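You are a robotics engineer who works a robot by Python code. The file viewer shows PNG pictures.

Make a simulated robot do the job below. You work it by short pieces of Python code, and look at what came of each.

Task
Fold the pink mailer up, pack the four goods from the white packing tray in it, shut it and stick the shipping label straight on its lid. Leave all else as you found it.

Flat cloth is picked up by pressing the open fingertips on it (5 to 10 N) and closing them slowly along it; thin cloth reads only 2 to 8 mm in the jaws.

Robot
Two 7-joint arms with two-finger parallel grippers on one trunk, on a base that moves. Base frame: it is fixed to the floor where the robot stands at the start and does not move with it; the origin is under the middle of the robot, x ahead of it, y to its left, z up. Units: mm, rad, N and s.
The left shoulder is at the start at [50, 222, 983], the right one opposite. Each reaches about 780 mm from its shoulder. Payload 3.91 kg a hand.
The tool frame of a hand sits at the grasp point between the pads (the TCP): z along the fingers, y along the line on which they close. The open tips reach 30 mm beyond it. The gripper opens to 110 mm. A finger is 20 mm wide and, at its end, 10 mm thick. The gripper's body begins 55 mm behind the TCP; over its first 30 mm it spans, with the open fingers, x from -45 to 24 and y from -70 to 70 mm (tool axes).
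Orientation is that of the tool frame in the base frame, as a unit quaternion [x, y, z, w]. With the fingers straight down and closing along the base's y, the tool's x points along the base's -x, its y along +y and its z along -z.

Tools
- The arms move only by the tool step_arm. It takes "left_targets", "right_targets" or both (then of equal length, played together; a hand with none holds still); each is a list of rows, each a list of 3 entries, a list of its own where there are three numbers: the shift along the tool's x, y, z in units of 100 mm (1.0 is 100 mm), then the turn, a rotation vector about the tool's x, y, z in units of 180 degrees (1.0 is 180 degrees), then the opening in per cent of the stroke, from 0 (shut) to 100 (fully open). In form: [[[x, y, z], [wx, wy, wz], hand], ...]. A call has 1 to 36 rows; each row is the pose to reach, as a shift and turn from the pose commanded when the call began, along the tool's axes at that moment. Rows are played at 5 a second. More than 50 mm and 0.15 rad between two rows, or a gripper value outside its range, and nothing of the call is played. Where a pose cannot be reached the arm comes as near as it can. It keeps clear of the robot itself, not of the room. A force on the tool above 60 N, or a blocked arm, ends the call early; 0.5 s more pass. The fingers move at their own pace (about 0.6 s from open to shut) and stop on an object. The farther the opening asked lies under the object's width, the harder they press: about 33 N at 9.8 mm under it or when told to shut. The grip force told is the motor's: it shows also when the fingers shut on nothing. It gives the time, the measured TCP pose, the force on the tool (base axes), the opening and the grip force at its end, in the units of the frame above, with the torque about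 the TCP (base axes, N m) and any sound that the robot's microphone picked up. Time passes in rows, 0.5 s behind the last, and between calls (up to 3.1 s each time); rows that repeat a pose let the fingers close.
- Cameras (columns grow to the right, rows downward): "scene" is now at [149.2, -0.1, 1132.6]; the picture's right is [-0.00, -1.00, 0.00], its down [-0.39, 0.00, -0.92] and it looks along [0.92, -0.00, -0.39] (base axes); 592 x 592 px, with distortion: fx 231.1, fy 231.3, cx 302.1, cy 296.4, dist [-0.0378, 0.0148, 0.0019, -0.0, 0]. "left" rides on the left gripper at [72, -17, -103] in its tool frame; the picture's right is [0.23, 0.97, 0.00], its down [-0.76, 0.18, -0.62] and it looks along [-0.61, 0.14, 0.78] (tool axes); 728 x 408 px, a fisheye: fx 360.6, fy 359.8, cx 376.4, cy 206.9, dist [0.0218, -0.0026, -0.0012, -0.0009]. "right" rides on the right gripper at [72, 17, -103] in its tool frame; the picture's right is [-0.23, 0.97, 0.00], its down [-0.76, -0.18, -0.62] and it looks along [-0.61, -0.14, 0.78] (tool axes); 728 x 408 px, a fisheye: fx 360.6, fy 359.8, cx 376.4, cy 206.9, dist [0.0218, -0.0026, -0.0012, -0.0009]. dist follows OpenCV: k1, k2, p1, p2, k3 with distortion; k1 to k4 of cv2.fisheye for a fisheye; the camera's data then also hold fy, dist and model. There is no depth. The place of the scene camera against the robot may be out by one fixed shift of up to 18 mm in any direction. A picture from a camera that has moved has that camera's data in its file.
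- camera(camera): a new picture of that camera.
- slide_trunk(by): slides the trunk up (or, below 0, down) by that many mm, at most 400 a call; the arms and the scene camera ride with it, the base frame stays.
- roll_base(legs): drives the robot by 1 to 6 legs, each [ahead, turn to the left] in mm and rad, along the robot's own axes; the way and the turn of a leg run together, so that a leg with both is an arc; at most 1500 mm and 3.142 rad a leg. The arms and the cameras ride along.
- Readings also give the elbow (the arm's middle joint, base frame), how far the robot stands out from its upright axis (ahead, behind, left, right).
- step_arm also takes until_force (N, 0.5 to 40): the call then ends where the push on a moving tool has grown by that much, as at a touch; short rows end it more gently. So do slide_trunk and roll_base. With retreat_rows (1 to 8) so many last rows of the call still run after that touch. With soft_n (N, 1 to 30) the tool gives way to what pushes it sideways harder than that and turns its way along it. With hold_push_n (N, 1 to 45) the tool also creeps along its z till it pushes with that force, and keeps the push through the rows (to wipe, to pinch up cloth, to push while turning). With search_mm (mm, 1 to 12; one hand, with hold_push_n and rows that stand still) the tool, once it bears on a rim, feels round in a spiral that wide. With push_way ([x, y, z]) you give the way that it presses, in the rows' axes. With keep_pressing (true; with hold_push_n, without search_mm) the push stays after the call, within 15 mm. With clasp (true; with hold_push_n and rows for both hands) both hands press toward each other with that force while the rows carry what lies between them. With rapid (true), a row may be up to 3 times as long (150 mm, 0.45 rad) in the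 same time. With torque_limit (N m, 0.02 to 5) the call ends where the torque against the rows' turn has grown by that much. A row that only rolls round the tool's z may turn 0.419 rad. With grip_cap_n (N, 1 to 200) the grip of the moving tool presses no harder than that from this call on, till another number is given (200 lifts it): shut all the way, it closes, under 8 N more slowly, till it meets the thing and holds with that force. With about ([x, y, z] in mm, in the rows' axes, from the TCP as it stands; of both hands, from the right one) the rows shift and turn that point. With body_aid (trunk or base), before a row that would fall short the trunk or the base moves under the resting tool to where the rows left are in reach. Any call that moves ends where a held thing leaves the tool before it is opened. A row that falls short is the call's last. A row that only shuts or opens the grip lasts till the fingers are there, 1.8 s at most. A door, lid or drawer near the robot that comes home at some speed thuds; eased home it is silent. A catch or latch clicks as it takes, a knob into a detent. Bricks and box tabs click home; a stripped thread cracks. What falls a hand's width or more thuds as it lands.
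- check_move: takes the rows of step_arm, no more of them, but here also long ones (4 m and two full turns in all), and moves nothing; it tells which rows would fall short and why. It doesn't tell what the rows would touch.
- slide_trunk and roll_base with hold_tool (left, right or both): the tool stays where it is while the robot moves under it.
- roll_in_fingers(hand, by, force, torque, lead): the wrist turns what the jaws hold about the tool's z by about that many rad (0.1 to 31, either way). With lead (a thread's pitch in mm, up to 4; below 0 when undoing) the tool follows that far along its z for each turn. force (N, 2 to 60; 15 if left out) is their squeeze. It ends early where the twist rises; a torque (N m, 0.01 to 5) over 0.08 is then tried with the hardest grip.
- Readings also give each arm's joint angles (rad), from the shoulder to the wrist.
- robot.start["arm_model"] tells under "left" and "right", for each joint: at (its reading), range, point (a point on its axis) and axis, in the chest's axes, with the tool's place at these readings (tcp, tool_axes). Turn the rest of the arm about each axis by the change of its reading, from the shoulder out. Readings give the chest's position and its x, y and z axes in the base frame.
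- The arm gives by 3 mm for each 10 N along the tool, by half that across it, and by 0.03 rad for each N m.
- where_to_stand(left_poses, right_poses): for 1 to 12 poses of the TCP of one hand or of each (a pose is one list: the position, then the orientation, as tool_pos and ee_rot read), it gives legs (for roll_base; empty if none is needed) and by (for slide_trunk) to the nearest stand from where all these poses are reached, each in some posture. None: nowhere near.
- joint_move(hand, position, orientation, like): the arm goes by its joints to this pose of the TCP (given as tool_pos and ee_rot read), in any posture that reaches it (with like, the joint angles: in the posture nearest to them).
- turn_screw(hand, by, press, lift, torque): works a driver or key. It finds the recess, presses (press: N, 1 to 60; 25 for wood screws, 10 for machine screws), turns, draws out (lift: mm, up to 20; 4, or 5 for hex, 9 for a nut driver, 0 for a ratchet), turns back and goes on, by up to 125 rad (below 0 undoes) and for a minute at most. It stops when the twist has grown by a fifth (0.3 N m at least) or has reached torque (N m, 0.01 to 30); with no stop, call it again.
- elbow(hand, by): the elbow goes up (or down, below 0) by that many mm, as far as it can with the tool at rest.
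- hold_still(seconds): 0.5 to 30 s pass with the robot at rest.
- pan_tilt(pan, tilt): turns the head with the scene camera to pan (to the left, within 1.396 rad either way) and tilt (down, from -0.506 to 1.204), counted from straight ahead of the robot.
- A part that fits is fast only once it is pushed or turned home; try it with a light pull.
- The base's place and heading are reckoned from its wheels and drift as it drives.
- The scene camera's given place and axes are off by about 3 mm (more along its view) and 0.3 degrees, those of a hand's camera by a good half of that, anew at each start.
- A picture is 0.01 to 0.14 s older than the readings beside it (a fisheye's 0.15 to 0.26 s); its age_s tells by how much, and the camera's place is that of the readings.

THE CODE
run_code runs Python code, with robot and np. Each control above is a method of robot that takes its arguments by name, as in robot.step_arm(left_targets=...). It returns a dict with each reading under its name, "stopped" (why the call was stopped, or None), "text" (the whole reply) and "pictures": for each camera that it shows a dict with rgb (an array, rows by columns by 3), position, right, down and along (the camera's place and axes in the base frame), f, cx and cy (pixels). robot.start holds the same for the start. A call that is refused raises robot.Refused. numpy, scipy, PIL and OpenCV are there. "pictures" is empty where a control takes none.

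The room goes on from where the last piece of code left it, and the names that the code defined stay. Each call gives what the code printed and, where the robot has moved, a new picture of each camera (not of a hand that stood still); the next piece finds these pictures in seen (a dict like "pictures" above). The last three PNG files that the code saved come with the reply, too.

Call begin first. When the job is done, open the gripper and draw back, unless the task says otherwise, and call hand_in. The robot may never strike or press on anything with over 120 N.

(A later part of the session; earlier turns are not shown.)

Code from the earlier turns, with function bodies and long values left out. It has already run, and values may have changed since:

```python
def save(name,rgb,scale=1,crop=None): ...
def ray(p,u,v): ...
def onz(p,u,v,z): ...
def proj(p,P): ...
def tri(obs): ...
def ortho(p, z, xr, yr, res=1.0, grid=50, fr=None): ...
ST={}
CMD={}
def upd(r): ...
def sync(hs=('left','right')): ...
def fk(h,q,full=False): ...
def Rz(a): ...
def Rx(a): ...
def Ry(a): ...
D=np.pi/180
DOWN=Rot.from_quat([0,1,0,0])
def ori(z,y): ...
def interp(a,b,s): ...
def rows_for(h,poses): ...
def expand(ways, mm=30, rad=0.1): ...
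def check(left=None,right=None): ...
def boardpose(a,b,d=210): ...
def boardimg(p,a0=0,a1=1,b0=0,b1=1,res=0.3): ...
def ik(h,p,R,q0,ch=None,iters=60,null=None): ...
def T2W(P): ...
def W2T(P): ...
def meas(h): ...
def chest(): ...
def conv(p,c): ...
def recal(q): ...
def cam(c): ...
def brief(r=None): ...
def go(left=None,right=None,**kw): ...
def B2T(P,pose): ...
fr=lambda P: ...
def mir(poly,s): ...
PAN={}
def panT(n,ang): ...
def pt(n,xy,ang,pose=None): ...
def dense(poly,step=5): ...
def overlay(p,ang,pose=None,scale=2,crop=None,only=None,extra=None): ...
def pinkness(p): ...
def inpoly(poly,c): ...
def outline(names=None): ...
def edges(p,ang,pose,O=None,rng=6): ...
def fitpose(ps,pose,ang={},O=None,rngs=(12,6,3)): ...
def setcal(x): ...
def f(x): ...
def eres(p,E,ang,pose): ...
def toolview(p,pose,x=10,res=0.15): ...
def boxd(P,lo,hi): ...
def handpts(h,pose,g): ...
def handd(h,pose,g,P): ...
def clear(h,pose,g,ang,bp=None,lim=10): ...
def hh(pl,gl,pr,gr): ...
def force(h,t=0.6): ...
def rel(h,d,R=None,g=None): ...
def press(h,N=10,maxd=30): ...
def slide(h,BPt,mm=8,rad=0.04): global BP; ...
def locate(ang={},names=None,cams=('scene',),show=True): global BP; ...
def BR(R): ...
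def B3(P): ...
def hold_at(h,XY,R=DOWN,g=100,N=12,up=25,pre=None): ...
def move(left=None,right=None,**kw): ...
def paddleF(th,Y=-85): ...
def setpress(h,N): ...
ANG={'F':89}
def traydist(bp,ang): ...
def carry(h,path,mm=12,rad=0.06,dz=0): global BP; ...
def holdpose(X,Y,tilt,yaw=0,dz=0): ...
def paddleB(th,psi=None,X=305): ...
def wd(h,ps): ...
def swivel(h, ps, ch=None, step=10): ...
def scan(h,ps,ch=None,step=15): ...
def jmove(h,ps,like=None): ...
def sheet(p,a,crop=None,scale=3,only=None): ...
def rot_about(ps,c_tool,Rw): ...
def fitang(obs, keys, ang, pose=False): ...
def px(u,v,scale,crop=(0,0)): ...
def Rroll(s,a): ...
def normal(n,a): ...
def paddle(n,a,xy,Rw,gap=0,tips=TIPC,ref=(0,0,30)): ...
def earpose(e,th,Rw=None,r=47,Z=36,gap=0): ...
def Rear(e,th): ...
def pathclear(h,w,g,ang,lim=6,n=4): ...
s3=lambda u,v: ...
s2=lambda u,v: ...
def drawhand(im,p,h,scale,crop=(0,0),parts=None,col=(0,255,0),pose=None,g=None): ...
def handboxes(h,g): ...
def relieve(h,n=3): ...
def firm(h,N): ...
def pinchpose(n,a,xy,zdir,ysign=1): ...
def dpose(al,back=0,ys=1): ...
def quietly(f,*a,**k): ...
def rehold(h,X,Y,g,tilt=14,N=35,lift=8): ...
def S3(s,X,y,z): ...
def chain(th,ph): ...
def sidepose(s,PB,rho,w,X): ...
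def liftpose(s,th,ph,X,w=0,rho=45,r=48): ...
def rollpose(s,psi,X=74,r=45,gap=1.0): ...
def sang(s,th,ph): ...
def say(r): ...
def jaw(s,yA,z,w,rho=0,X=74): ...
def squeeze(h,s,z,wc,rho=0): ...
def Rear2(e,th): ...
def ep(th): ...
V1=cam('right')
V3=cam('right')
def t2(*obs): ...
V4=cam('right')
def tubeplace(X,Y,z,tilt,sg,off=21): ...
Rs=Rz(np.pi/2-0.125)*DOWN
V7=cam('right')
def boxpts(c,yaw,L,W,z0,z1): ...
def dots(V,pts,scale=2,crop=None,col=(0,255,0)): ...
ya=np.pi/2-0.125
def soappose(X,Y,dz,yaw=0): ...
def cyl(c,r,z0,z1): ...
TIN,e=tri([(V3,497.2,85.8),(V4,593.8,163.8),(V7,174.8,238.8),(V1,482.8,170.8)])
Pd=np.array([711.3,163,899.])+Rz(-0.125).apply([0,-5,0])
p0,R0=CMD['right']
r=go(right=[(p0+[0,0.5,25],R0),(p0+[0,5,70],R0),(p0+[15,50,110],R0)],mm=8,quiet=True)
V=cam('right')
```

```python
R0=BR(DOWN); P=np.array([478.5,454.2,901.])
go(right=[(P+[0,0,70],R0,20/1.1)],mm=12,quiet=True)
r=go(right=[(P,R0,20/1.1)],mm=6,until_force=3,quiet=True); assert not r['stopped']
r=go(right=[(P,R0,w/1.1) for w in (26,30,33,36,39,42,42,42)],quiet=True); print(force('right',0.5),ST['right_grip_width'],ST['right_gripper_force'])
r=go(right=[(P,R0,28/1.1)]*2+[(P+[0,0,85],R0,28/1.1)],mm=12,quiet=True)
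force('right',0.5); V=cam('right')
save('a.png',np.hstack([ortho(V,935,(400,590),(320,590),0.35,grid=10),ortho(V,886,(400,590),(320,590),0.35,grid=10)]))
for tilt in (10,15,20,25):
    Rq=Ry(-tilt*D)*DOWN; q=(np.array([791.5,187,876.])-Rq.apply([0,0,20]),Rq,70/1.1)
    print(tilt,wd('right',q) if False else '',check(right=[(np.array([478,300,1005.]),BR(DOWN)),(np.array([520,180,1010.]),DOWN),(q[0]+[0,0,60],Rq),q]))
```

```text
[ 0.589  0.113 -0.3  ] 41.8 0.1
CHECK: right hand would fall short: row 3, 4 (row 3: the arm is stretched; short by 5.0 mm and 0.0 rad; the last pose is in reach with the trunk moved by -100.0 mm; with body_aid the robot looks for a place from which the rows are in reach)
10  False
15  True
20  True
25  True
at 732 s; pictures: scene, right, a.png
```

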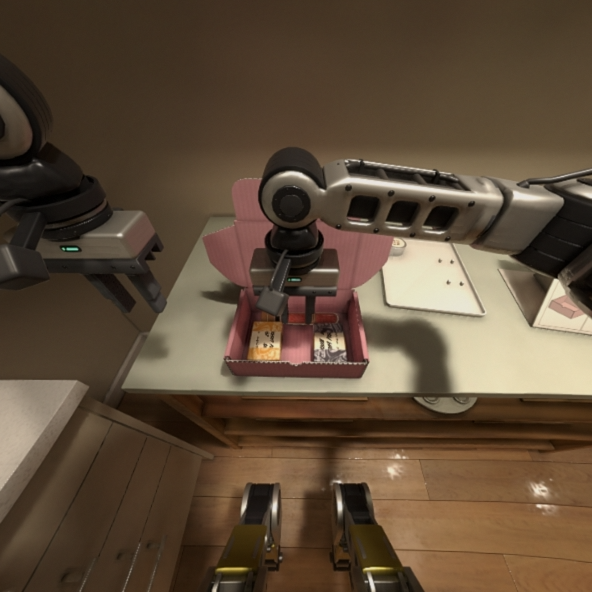

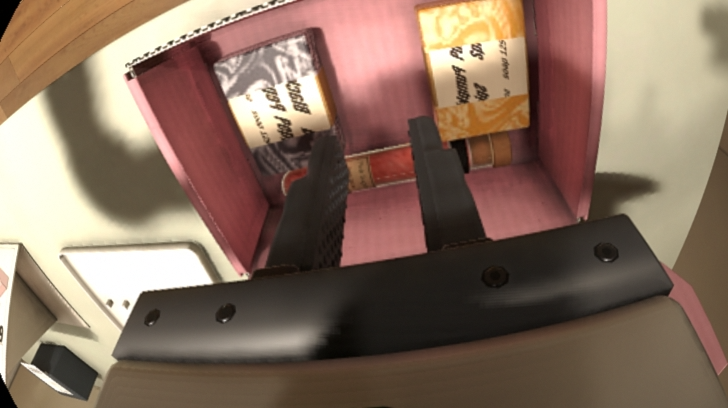

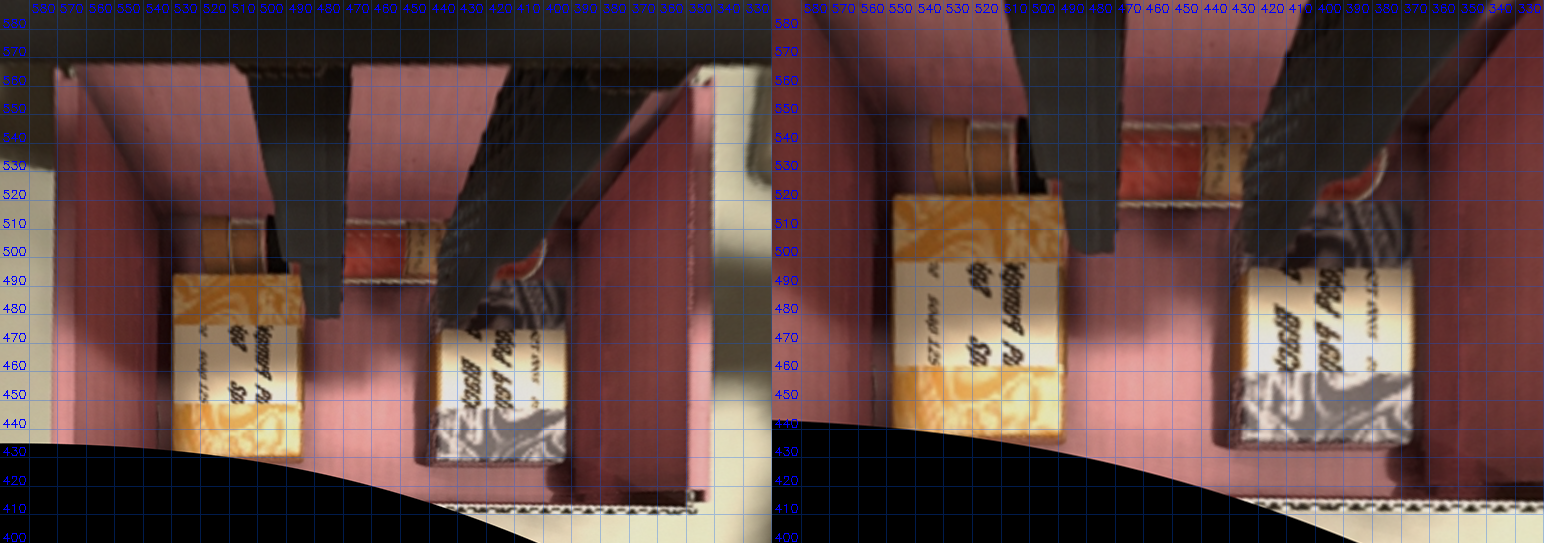

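```python
Rq=Ry(-18*D)*DOWN; Pq=np.array([791.5,187,875.])-Rq.apply([0,0,23])
go(right=[(np.array([478,300,1005.]),BR(DOWN)),(np.array([520,180,1010.]),DOWN,70/1.1),(Pq+[0,0,55],Rq,70/1.1)],mm=22)
force('right',0.5); V10=cam('right')
save('a.png',np.hstack([dots(V10,cyl(TIN,26.5,861,888),3,(250,0,520,250)),ortho(V10,888,(740,852.5),(130,240),0.15,grid=10)]))
```

```text
t=737.6 stopped=None
  l p=[444.8, 661.8, 1059.4] F=[0.2, 0.0, 0.4] T=[0.02, -0.01, 0.02] w=34.6 gf=0.2 q=[2.23, 1.05, -2.07, 2.23, 1.88, -1.46, 1.07]
  r p=[785.0, 186.6, 952.7] F=[0.1, 0.2, 1.3] T=[0.02, -0.02, 0.0] w=70.0 gf=0.1 q=[1.4, 0.4, -1.34, 0.72, 1.24, -1.26, 0.34]
  >>stops so far: 1
at 738 s; pictures: scene, right, a.png
```

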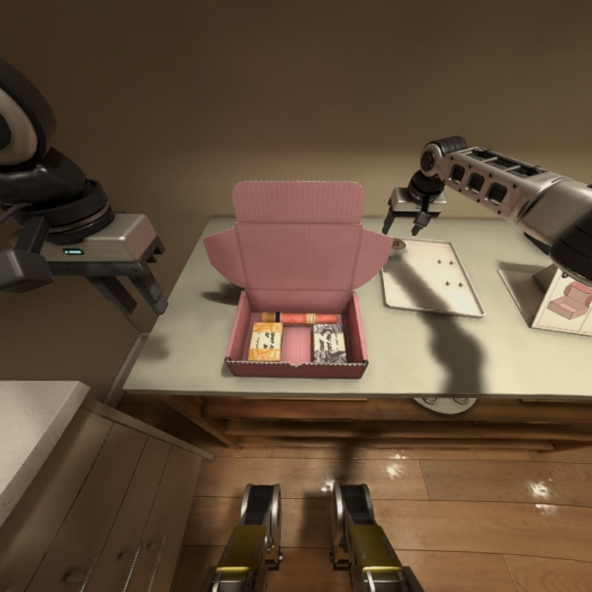

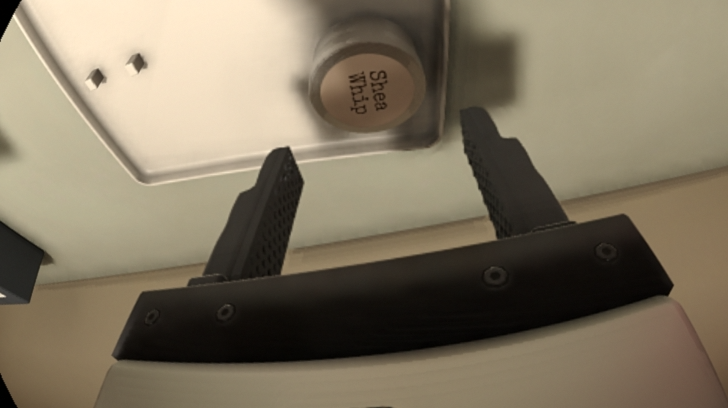

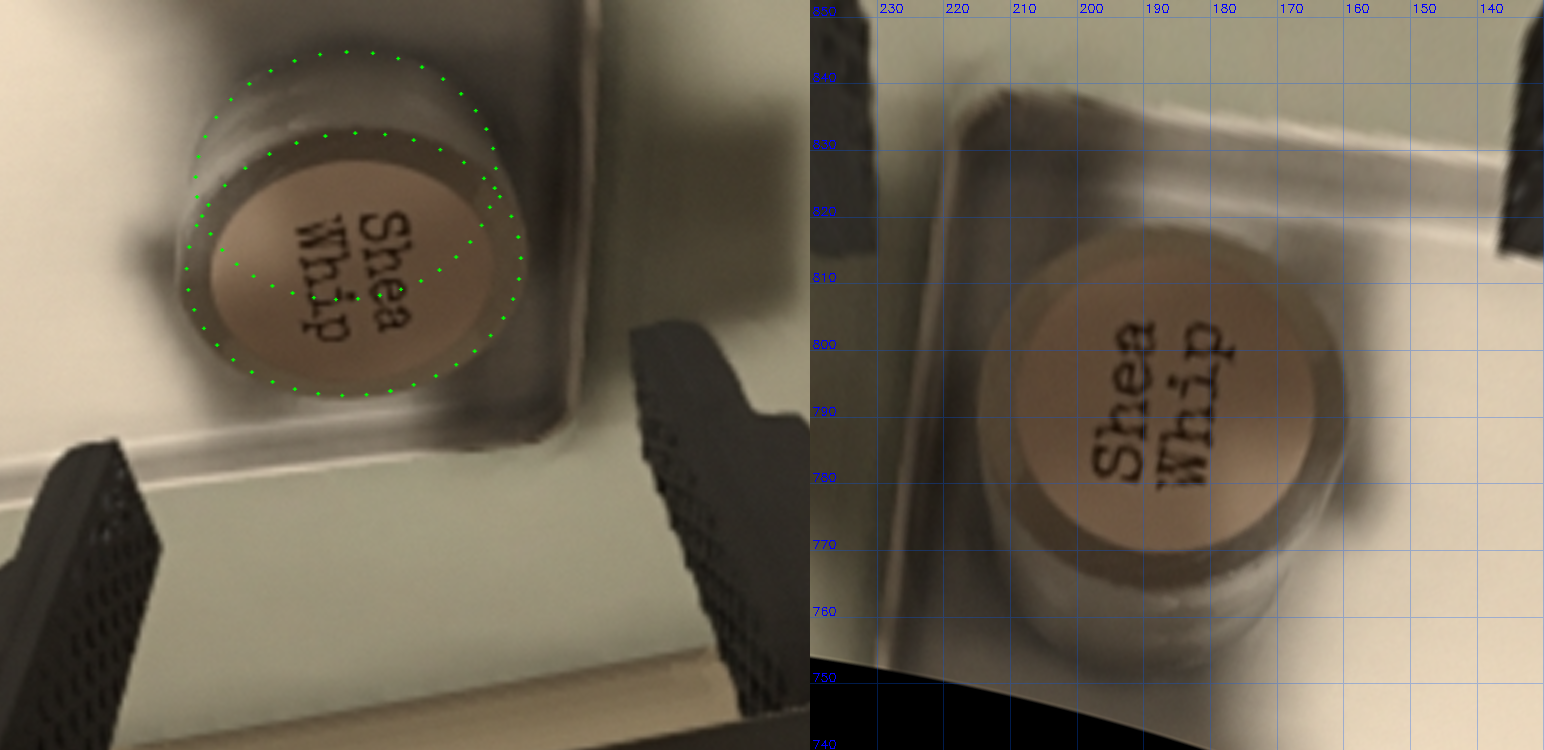

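```python
Rq=Rz(0.3)*Ry(-18*D)*DOWN; Ct=np.array([791.2,187,876.]); Pq=Ct+Rz(0.3).apply([1.5,0,0])-Rq.apply([0,0,30])
go(right=[(Pq+[0,0,22],Rq,64/1.1)],mm=10,quiet=True)
r=go(right=[(Pq,Rq,64/1.1)],mm=3,until_force=2.5,quiet=True); print(r['stopped'],meas('right')[0]-Pq)
Pq=CMD['right'][0]+([0,0,1.5] if r['stopped'] else [0,0,0])
r=go(right=[(Pq,Rq,0)]*3,grip_cap_n=15,quiet=True); print(say(r),force('right',0.6),ST['right_grip_width'],ST['right_gripper_force'])
r=go(right=[(Pq+[0,0,35],Rq,0)],mm=6,quiet=True); print(say(r),force('right',0.6),ST['right_grip_width'],W2T(ST['right_wrist_torque']))
V=cam('right'); save('a.png',dots(V,cyl(Ct,27.5,861+35,888+35),2))
TINL=Rq.inv().apply(np.array([791.2,187,861])-Pq); print(TINL)
```

```text
None [0.093 0.465 0.768]
['stops so far: 1'] [ 0.056 -0.295  1.1  ] 54.0 12.7
['stops so far: 1'] [ 0.042  0.313 -1.3  ] 54.0 [ 0.015 -0.028  0.02 ]
[ 6.062  0.    43.802]
at 745 s; pictures: scene, right, a.png
```

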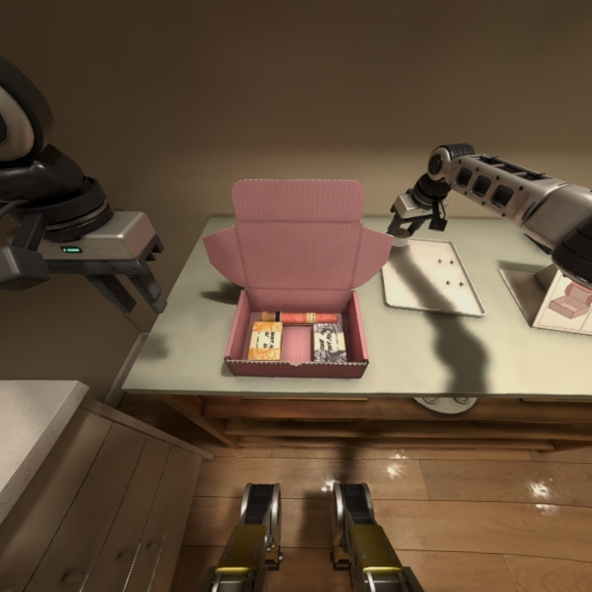

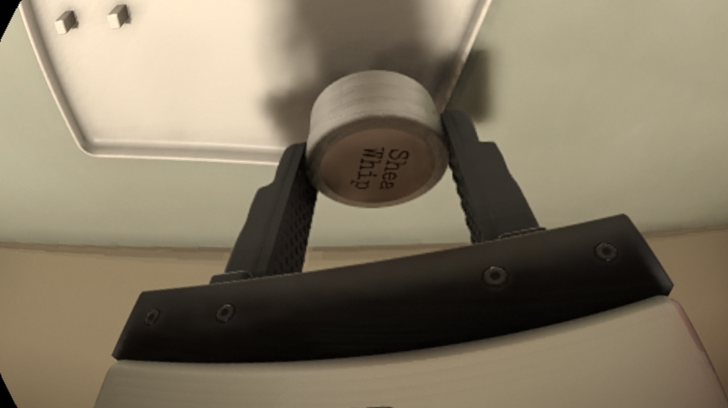

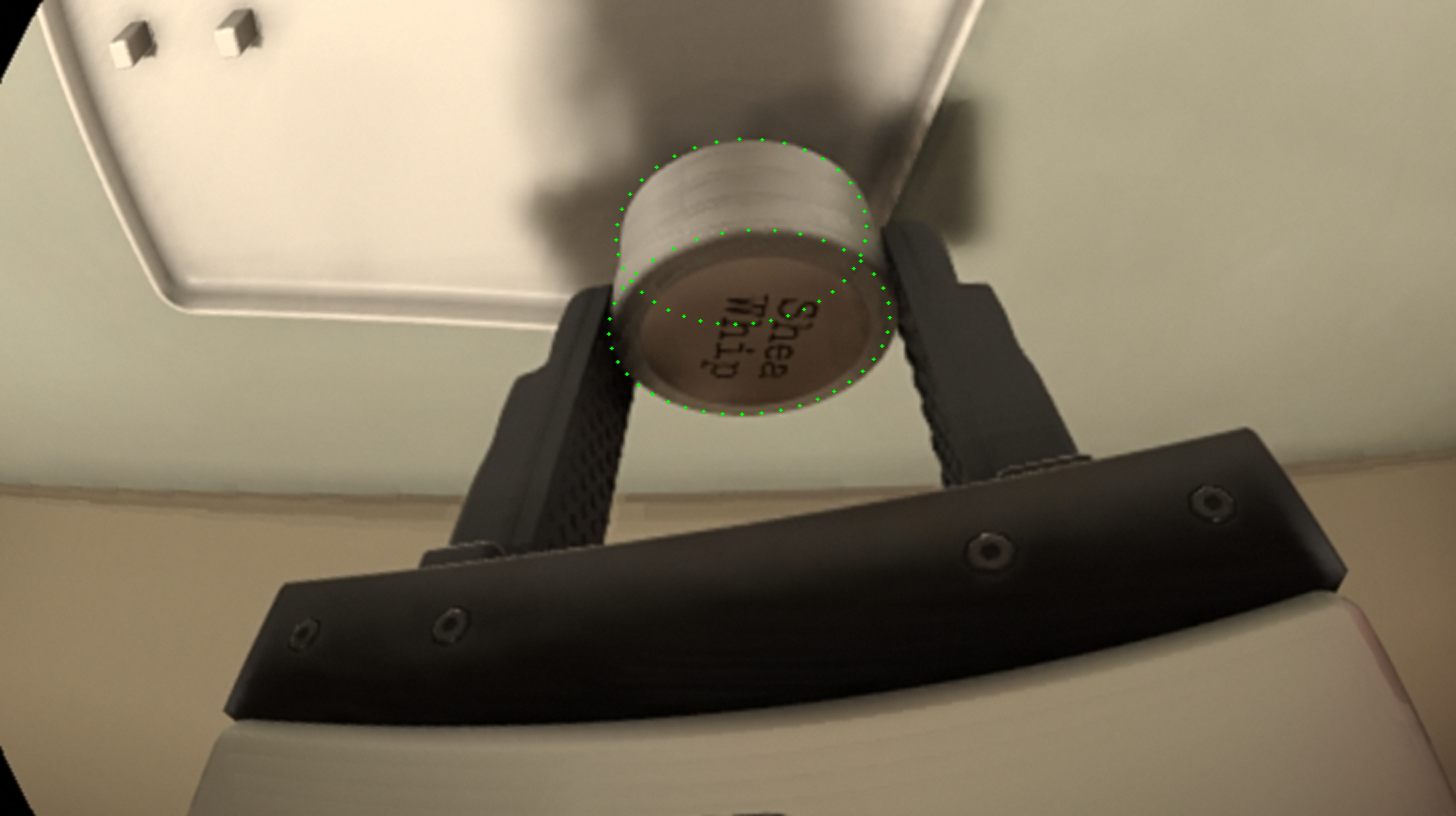

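```python
Rp=Rz(np.pi/2)*Ry(-18*D)*DOWN
def tinpose(dz,u=476.5,v=456.5): return np.array([u,v,862.3+dz])-Rp.apply(TINL),Rp
print(clear('right',tinpose(0),56,ANG,lim=20))
go(right=[(np.array([740,170,1000.]),Rq),(np.array([500,180,1020.]),Rz(0.9)*Ry(-18*D)*DOWN),(np.array([472,290,1020.]),Rp),tinpose(105),tinpose(35)],mm=22,quiet=True)
force('right',0.5); V=cam('right'); S=cam('scene')
save('a.png',ortho(V,886,(400,590),(320,590),0.3,grid=10)); save('b.png',S['rgb'],5,crop=(210,270,390,390))
```

```text
['base/tip-:13', 'F/f+:15', 'table:15']
at 753 s; pictures: scene, right, a.png, b.png
```

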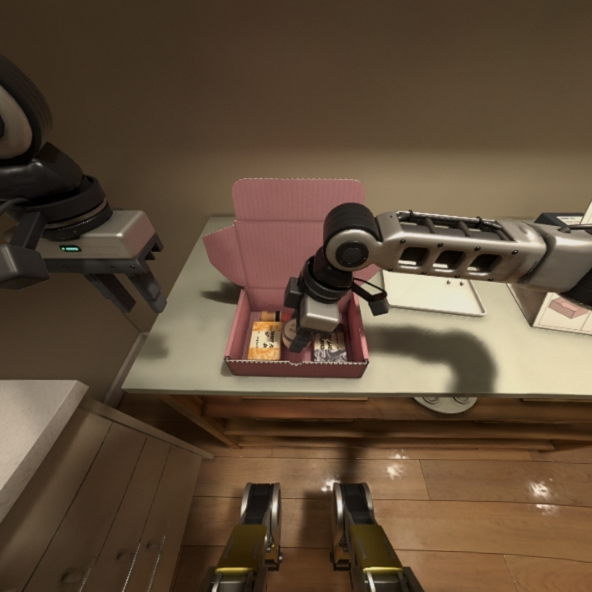

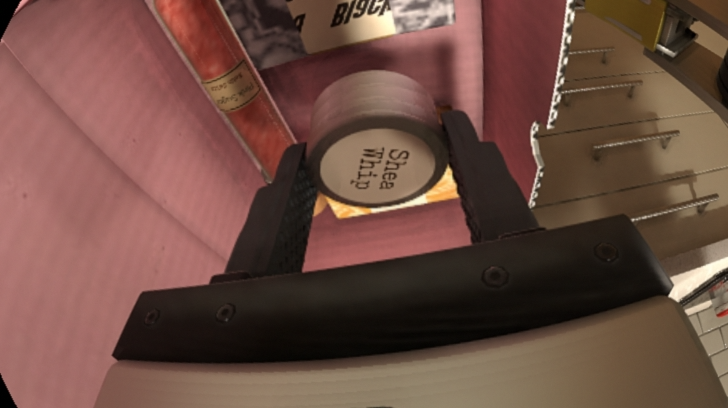

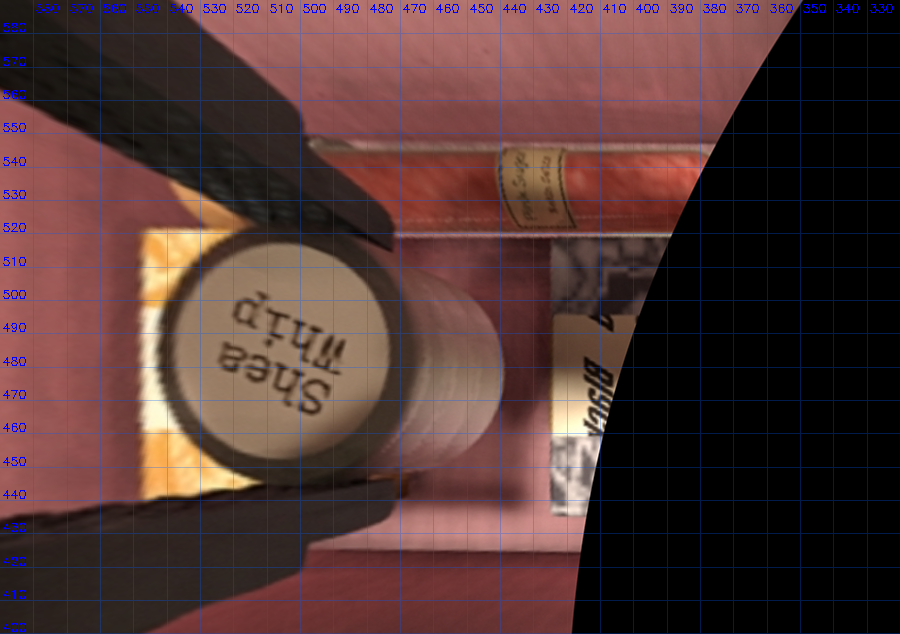

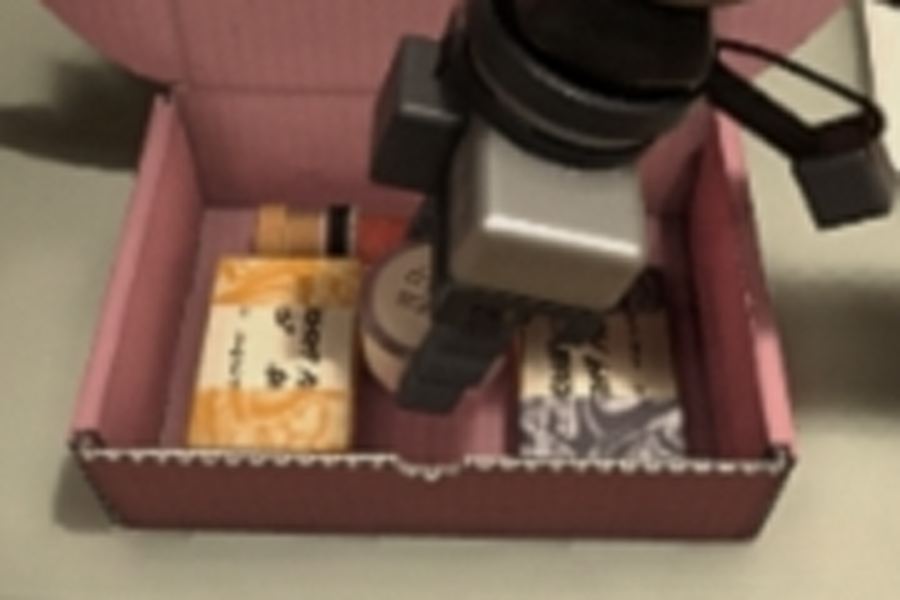

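```python
r=go(right=[tinpose(6,v=456)],mm=3,until_force=2.5,quiet=True); print(r['stopped'],meas('right')[0]-tinpose(0)[0])
assert not r['stopped']
r=go(right=[tinpose(-5,v=456)],mm=1.5,until_force=2.5,quiet=True); print(meas('right')[0]-tinpose(0)[0],force('right',0.5))
p0,R0=CMD['right']
r=go(right=[(p0+[0,0,0.5],R0,60/1.1)]*3,quiet=True); print(say(r),force('right',0.5),ST['right_grip_width'])
r=go(right=[(p0+[0,0,25],R0),(p0+[0,-5,90],R0),(np.array([440,230,1040.]),Rz(0.6)*DOWN)],mm=12,quiet=True,grip_cap_n=200)
force('right',0.5); S=cam('scene')
save('b.png',S['rgb'],5,crop=(190,165,420,390)); save('a.png',overlay(S,ANG,scale=5,crop=(190,165,420,390)))
```

```text
None [-0.396 -0.702  6.368]
t=757.7 stopped=stopped in row 8 (right hand): the force on the tool changed by as much as was asked; the commanded pose now lies on the row's line, as far along as the tool got
  l p=[444.8, 661.9, 1059.3] F=[0.3, -0.5, -0.3] T=[0.02, -0.05, -0.02] w=34.6 gf=0.1 q=[2.24, 1.05, -2.07, 2.23, 1.89, -1.47, 1.06]
  r p=[476.5, 449.2, 904.7] F=[-0.3, -0.4, 0.2] T=[-0.03, 0.01, 0.01] w=54.0 gf=13.2 q=[1.25, 0.43, -1.54, 1.91, 1.28, -1.25, -0.09]
  >>stops so far: 1
[-0.013  0.491 -1.132] [0.786 0.15  0.7  ]
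['stops so far: 1'] [ 0.178  0.136 -0.7  ] 60.3
at 766 s; pictures: scene, right, b.png, a.png
```

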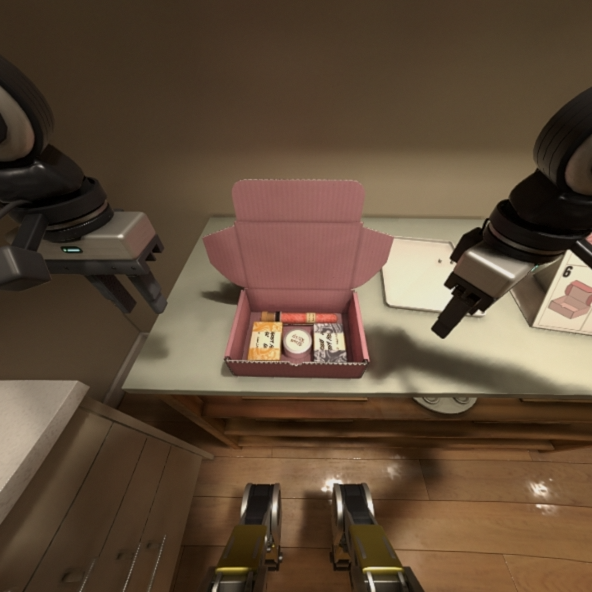

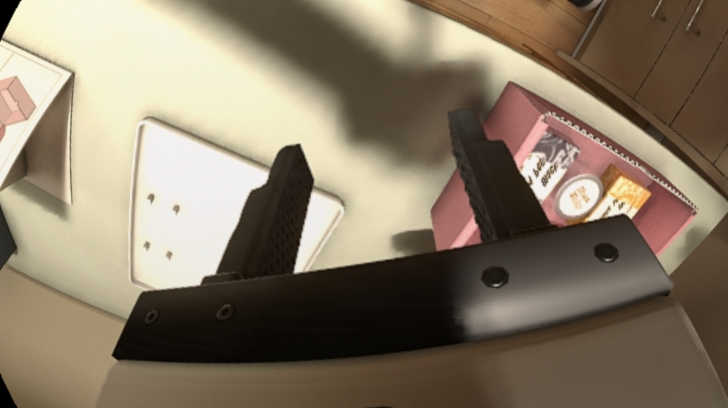

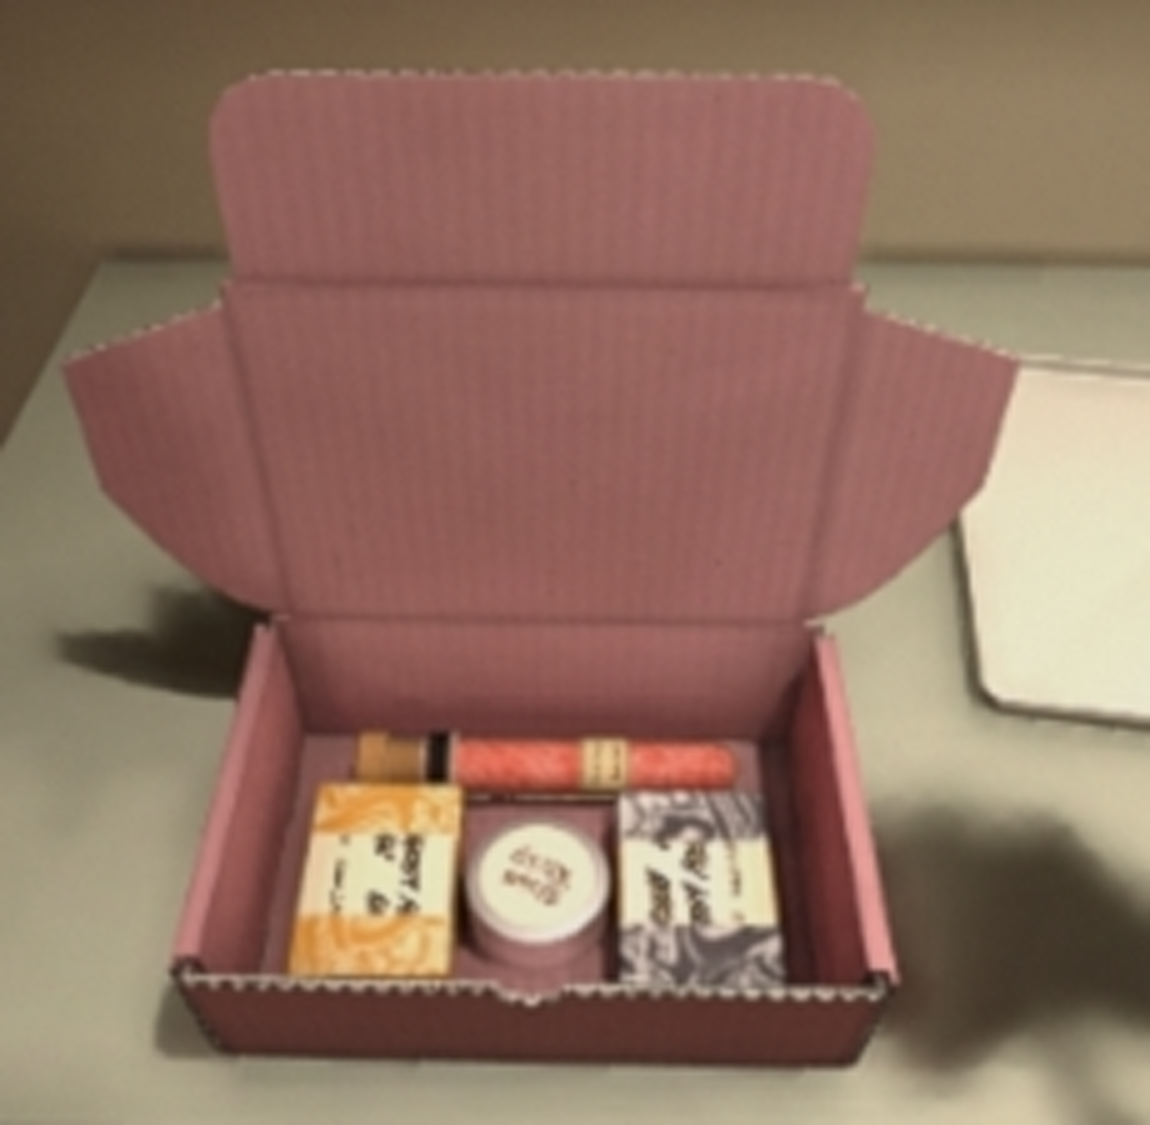

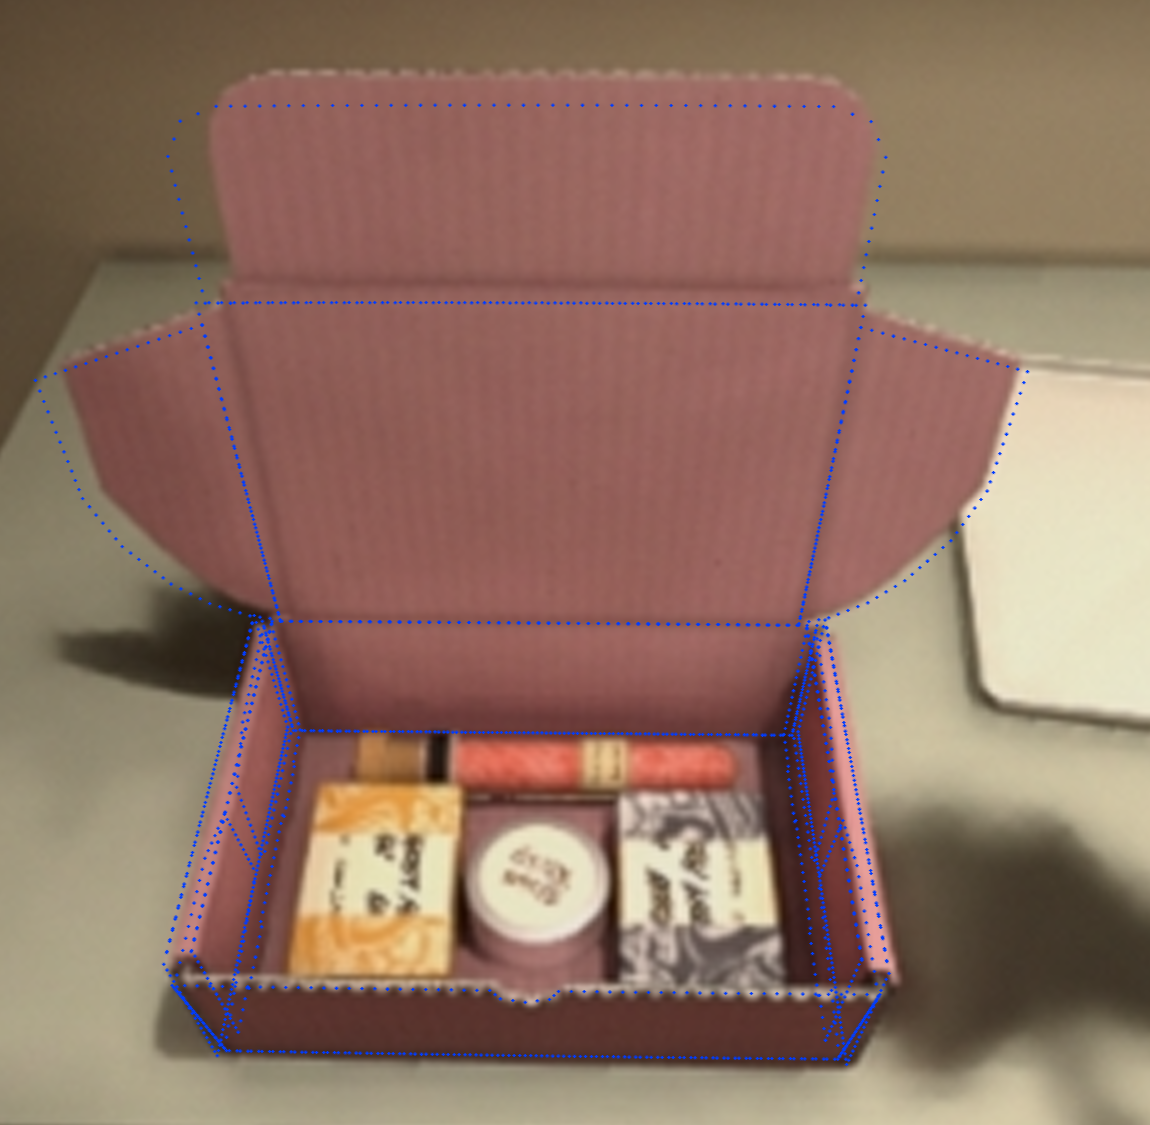

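```python
print([j['range'] for j in robot.start['arm_model']['right']['joints']] if 'joints' in robot.start['arm_model']['right'] else robot.start['arm_model']['right'])
for n in ('lid','dR','dL','tuck'): print(n,PAN[n][:3],np.round(np.array(PAN[n][3],float),1).tolist())
```

```text
{'at': [2.6892, 0.53547, -1.80118, 1.46677, -0.62588, 2.00992, -2.10295], 'range': [[-1.15192, 2.96706], [-0.40143, 2.56563], [-2.56563, 2.56563], [0.03491, 2.51327], [-2.86234, 2.86234], [-2.00713, 2.00713], [-3.00197, 3.00197]], 'point': [[50.0, -157.8, 0.0], [50.0, -222.2, 0.0], [83.6, -267.8, 69.1], [170.3, -357.4, 237.1], [219.3, -297.4, 291.0], [309.2, -144.7, 374.3], [309.2, -144.6, 319.3]], 'axis': [[0.0, -1.0, 0.0], [0.8994, 0.0, -0.4371], [0.3759, -0.5103, 0.7735], [-0.8247, 0.1963, 0.5304], [0.4592, 0.7798, 0.4255], [-0.8617, 0.5074, 0.0002], [0.0, 0.0004, -1.0]], 'slides': [False, False, False, False, False, False, False], 'tcp': [309.2, -144.6, 184.3], 'tool_axes': [[-1.0, -0.0001, 0.0], [-0.0001, 1.0, 0.0004], [0.0, 0.0004, -1.0]]}
lid ('B', (np.float64(219.64165487616754), np.float64(0.0)), (0, -1, 0)) [[219.6, 104.9], [364.1, 104.9], [364.1, -104.9], [219.6, -104.9]]
dR ('lid', (np.float64(0.0), np.float64(-104.87394331925117)), (-1, 0, 0)) [[220.6, -104.9], [222.6, -116.7], [229.5, -131.6], [240.4, -144.4], [260.2, -158.3], [284.0, -166.2], [335.4, -166.2], [356.2, -104.9]]
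dL ('lid', (np.float64(0.0), np.float64(104.87394331925117)), (1, 0, 0)) [[220.6, 104.9], [222.6, 116.7], [229.5, 131.6], [240.4, 144.4], [260.2, 158.3], [284.0, 166.2], [335.4, 166.2], [356.2, 104.9]]
tuck ('lid', (np.float64(364.09067114607956), np.float64(0.0)), (0, -1, 0)) [[364.0, 102.0], [411.0, 102.0], [421.0, 96.0], [425.0, 85.0], [425.0, -85.0], [421.0, -96.0], [411.0, -102.0], [364.0, -102.0]]
at 766 s; pictures: none, as the robot has not moved
```

```python
cr=(190,165)
obs=[(S,'lid',(364.1,104.9,0),px(222,288,5,cr)),(S,'lid',(364.1,-104.9,0),px(864,288,5,cr)),(S,'lid',(219.6,104.9,0),px(276,619,5,cr)),(S,'lid',(219.6,-104.9,0),px(806,623,5,cr)),
(S,'dL',(335.4,166.2,0),px(64,367,5,cr)),(S,'dR',(335.4,-166.2,0),px(1020,360,5,cr)),(S,'dL',(284,166.2,0),px(102,490,5,cr)),(S,'dR',(284,-166.2,0),px(984,490,5,cr)),
(S,'tuck',(425,80,0),px(275,73,5,cr)),(S,'tuck',(425,-80,0),px(812,77,5,cr)),(S,'base',(0,115,-1.3),px(218,1052,5,cr)),(S,'base',(0,-115,-1.3),px(860,1064,5,cr))]
x=fitang(obs,['B','lid','tuck','dL','dR'],ANG,pose=True)
print(chest())
def dfl(s,al,tilt=35,back=0,xy=(322,146),ys=1):
    n='dL' if s>0 else 'dR'
    ps=pinchpose(n,dict(ANG,**{n:al}),(xy[0],s*xy[1]),(-np.cos(tilt*D),-s*np.sin(tilt*D),0),ys); return ps[0]-ps[1].apply([0,0,back]),ps[1]
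for ys in (1,-1):
    print('ys',ys,dfl(-1,0,ys=ys)[1].as_matrix()[:,0].round(2))
    for al in (-7,45,90,128):
        q=dfl(-1,al,ys=ys); print(' al',al,q[0].round(),wd('right',q),clear('right',q,4,dict(ANG,dR=al),lim=15))
        sw=[o for o in swivel('right',q,step=10) if o[0][5]<0]
        sw.sort(key=lambda o:-o[1]); 
        for o in sw[:2]: print('     ',o[0].round(2),round(o[1],2),o[2].round())
```

```text
{'B': np.float64(89.5), 'lid': np.float64(-6.2), 'tuck': np.float64(-15.5), 'dL': np.float64(-1.8), 'dR': np.float64(-9.3)} [418.153 452.586  -0.005] res [-1.3 -0.9  1.  -0.2  2.2  0.9  0.2  1.3 -1.5 -1.2  1.2 -0.6 -1.  -0.6  1.2 -1.4 -0.5  0.2 -0.7 -0.3  1.5  0.3 -1.7  0.3]
(array([ 112.519,  427.859, 1181.   ]), array([[ 1.   , -0.016,  0.   ],
       [ 0.016,  1.   ,  0.   ],
       [ 0.   ,  0.   ,  1.   ]]))
ys 1 [-0.01 -0.82 -0.57]
 al -7 [ 578.  292. 1059.] (array([ 594.,  184., 1214.]), 430) ['dR/tip+:2']
      [ 1.68  0.87 -1.62  1.63  2.16 -1.25 -0.98] 0.71 [ 376.   -4. 1203.]
      [ 1.49  0.86 -1.35  1.63  2.02 -1.36 -0.92] 0.64 [ 379.   -2. 1169.]
 al 45 [ 530.  309. 1060.] (array([ 456.,  232., 1217.]), 293) ['dR/tip+:2']
      [ 2.19  0.93 -2.14  2.23  1.53 -0.78  0.55] 0.28 [ 331.  -20. 1283.]
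      [ 1.94  1.   -1.85  2.23  1.47 -0.94  0.54] 0.28 [ 337.  -30. 1241.]
 al 90 [ 513.  350. 1060.] (array([ 407.,  350., 1218.]), 283) ['dR/tip-:2']
      [ 2.39  0.38 -2.22  2.27  1.36 -1.01  1.9 ] 0.24 [ 368.  114. 1380.]
      [ 2.25  0.47 -2.09  2.27  1.31 -1.17  1.85] 0.24 [ 387.   92. 1346.]
 al 128 [ 525.  386. 1060.] (array([ 442.,  453., 1217.]), 372) ['dR/tip-:2']
      [ 2.16  0.12 -2.    1.91  1.6  -1.51  2.34] 0.5 [ 419.  192. 1338.]
      [ 2.28  0.06 -2.12  1.91  1.7  -1.36  2.32] 0.45 [ 399.  210. 1367.]
ys -1 [0.01 0.82 0.57]
 al -7 [ 578.  292. 1059.] (array([ 594.,  184., 1214.]), 430) ['dR/tip-:2']
      [ 1.68  0.87 -1.62  1.63  2.16 -1.25  2.16] 0.71 [ 376.   -4. 1203.]
      [ 1.49  0.86 -1.35  1.63  2.02 -1.36  2.23] 0.64 [ 379.   -2. 1169.]
 al 45 [ 530.  309. 1060.] (array([ 456.,  232., 1217.]), 293) ['dR/tip-:2']
      [ 2.19  0.93 -2.14  2.23  1.53 -0.78 -2.59] 0.28 [ 331.  -20. 1283.]
      [ 1.94  1.   -1.85  2.23  1.47 -0.94 -2.6 ] 0.28 [ 337.  -30. 1241.]
 al 90 [ 513.  350. 1060.] (array([ 407.,  350., 1218.]), 283) ['dR/tip+:2']
      [ 2.39  0.38 -2.22  2.27  1.36 -1.01 -1.25] 0.24 [ 368.  114. 1380.]
      [ 2.25  0.47 -2.09  2.27  1.31 -1.17 -1.29] 0.24 [ 387.   92. 1346.]
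 al 128 [ 525.  386. 1060.] (array([ 442.,  453., 1217.]), 372) ['dR/tip+:2']
      [ 2.16  0.12 -2.    1.91  1.6  -1.51 -0.81] 0.5 [ 419.  192. 1338.]
      [ 2.28  0.06 -2.12  1.91  1.7  -1.36 -0.82] 0.45 [ 399.  210. 1367.]
at 766 s; pictures: none, as the robot has not moved
```

```python
ANG.update(B=89.5,lid=-6,tuck=-8,dL=-2,dR=-9); BP=np.array([419.0,454.0,-0.004])
qR=dfl(-1,-9,back=75); qL=dfl(1,-2,back=75,ys=-1)
print(qL[1].as_matrix()[:,0].round(2), qL[0], qR[0])
pathclear('right',[qR],30,ANG,lim=15); pathclear('left',[qL],30,ANG,lim=15)
go(right=[(qR[0],qR[1],30)],mm=20,quiet=True); go(left=[(np.array([500,690,1120.]),Rz(-0.8)*DOWN),(qL[0],qL[1],30)],mm=20)
force('right',0.5); VR=cam('right'); VL=cam('left'); S=cam('scene')
save('a.png',overlay(VR,ANG,scale=2,only=['lid','tuck','dR','dL','B','oR'])); save('b.png',overlay(VL,ANG,scale=2,only=['lid','tuck','dR','dL','B','oL']))
```

```text
[-0.03  0.82 -0.57] [ 593.69   659.467 1118.99 ] [ 604.284  248.28  1117.596]
t=774.1 stopped=None
  l p=[592.3, 658.5, 1117.2] F=[-0.7, 0.9, -0.2] T=[-0.02, -0.02, 0.0] w=33.5 gf=0.1 q=[1.86, 0.9, -1.72, 1.37, 2.34, -1.52, -1.1]
  r p=[605.5, 249.2, 1117.0] F=[0.3, -0.0, -0.6] T=[-0.03, 0.0, 0.0] w=32.9 gf=0.1 q=[1.48, 0.76, -1.1, 1.33, 2.03, -1.74, -0.97]
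  >>stops so far: 1
at 775 s; pictures: scene, right, left, a.png, b.png
```

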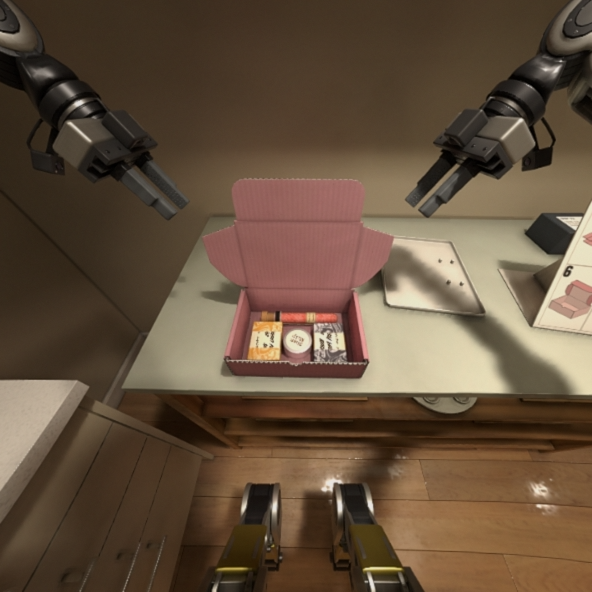

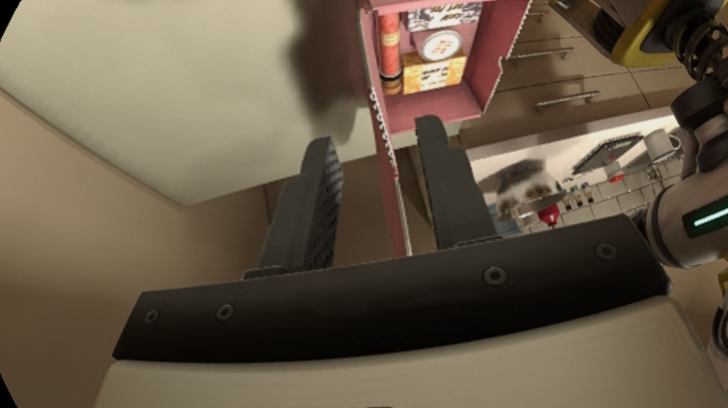

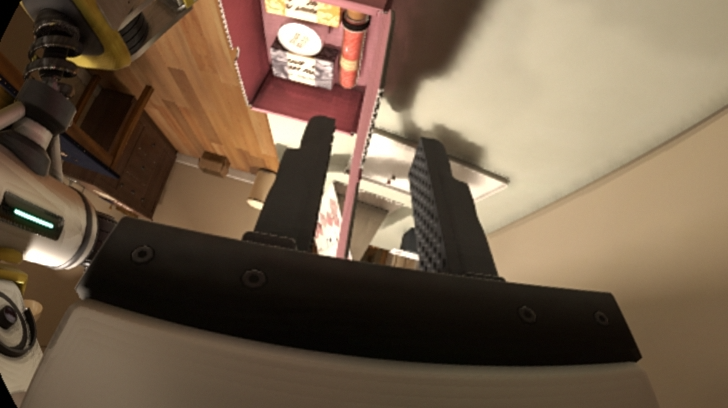

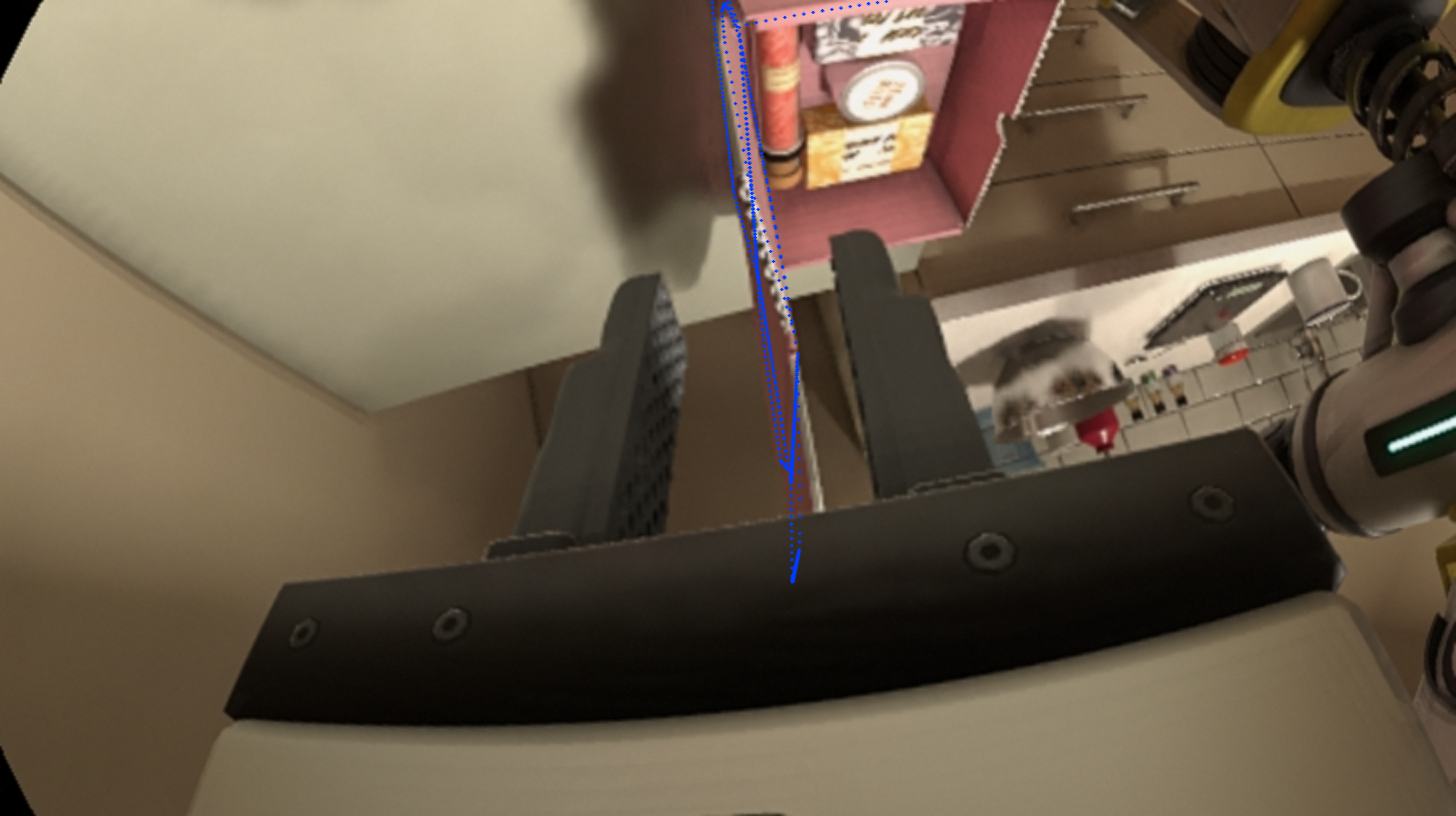

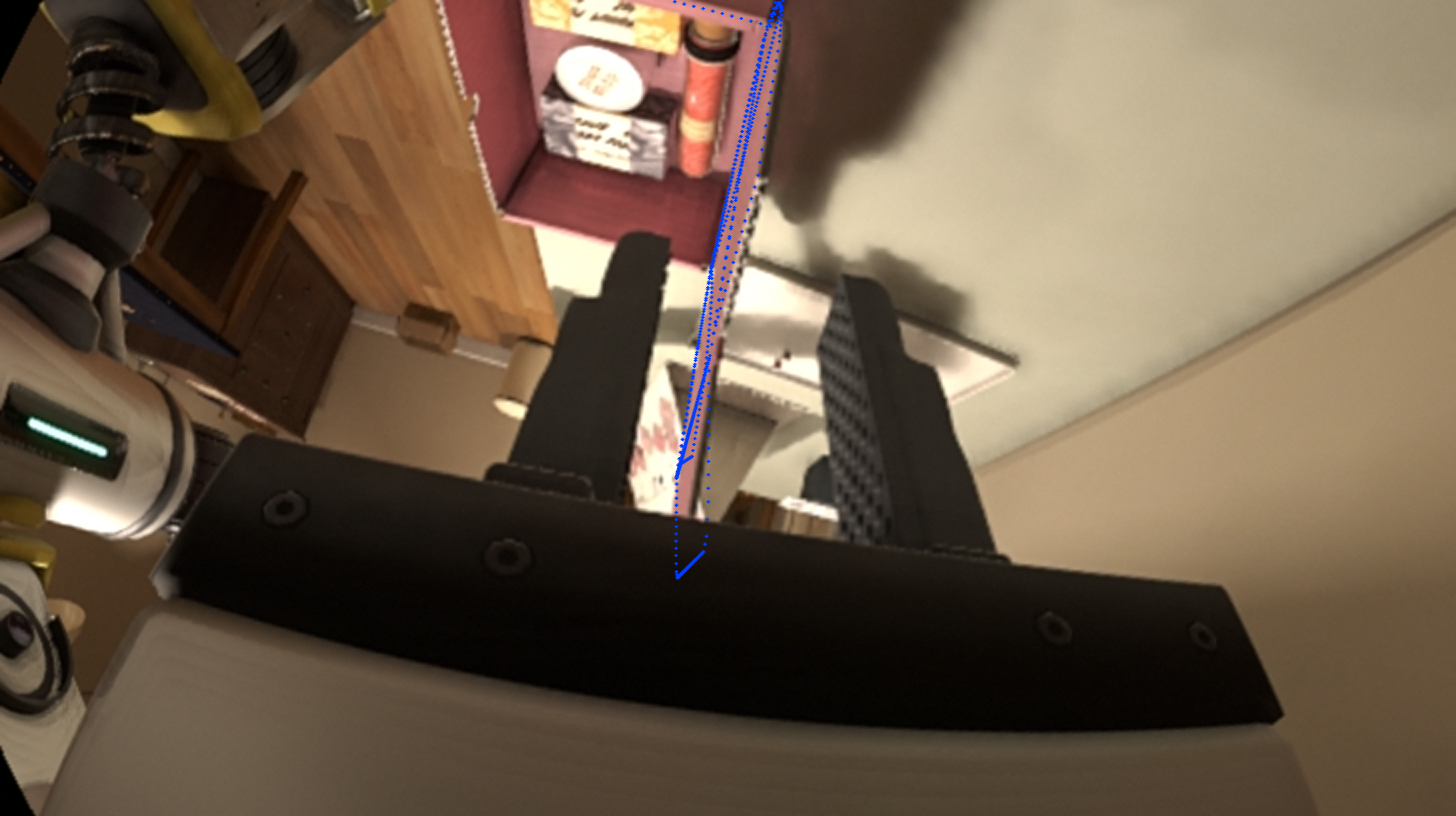

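```python
BP=np.array([420.0,454.5,-0.010]); ANG.update(lid=-6.2,tuck=-1,dR=-8,dL=-2)
def wallpose(s,X=60,z=38): return jaw(s,-1.3,z,8.5,X=X)[:2]
wl=wallpose(1)
path=[(np.array([500,680,1110.]),Rz(-0.8)*DOWN),(wl[0]+[0,10,110],wl[1]),(wl[0]+[0,0,50],wl[1])]
pathclear('left',path,30,ANG,lim=15)
go(left=path,mm=20,quiet=True)
force('left',0.5); VL=cam('left')
save('a.png',ortho(VL,935,(400,590),(440,620),0.3,grid=10)); print(wl[0],wl[1].as_euler('ZYX'))
qR=dfl(-1,-8)
r=go(right=[(qR[0],qR[1],25)],mm=8,until_force=3,quiet=True); force('right',0.5); VR=cam('right')
save('b.png',overlay(VR,ANG,scale=2,only=['lid','tuck','dR','B','oR']))
```

```text
[481.125 566.744 929.   ] [3.132 0.    3.142]
at 784 s; pictures: scene, right, left, a.png, b.png
```

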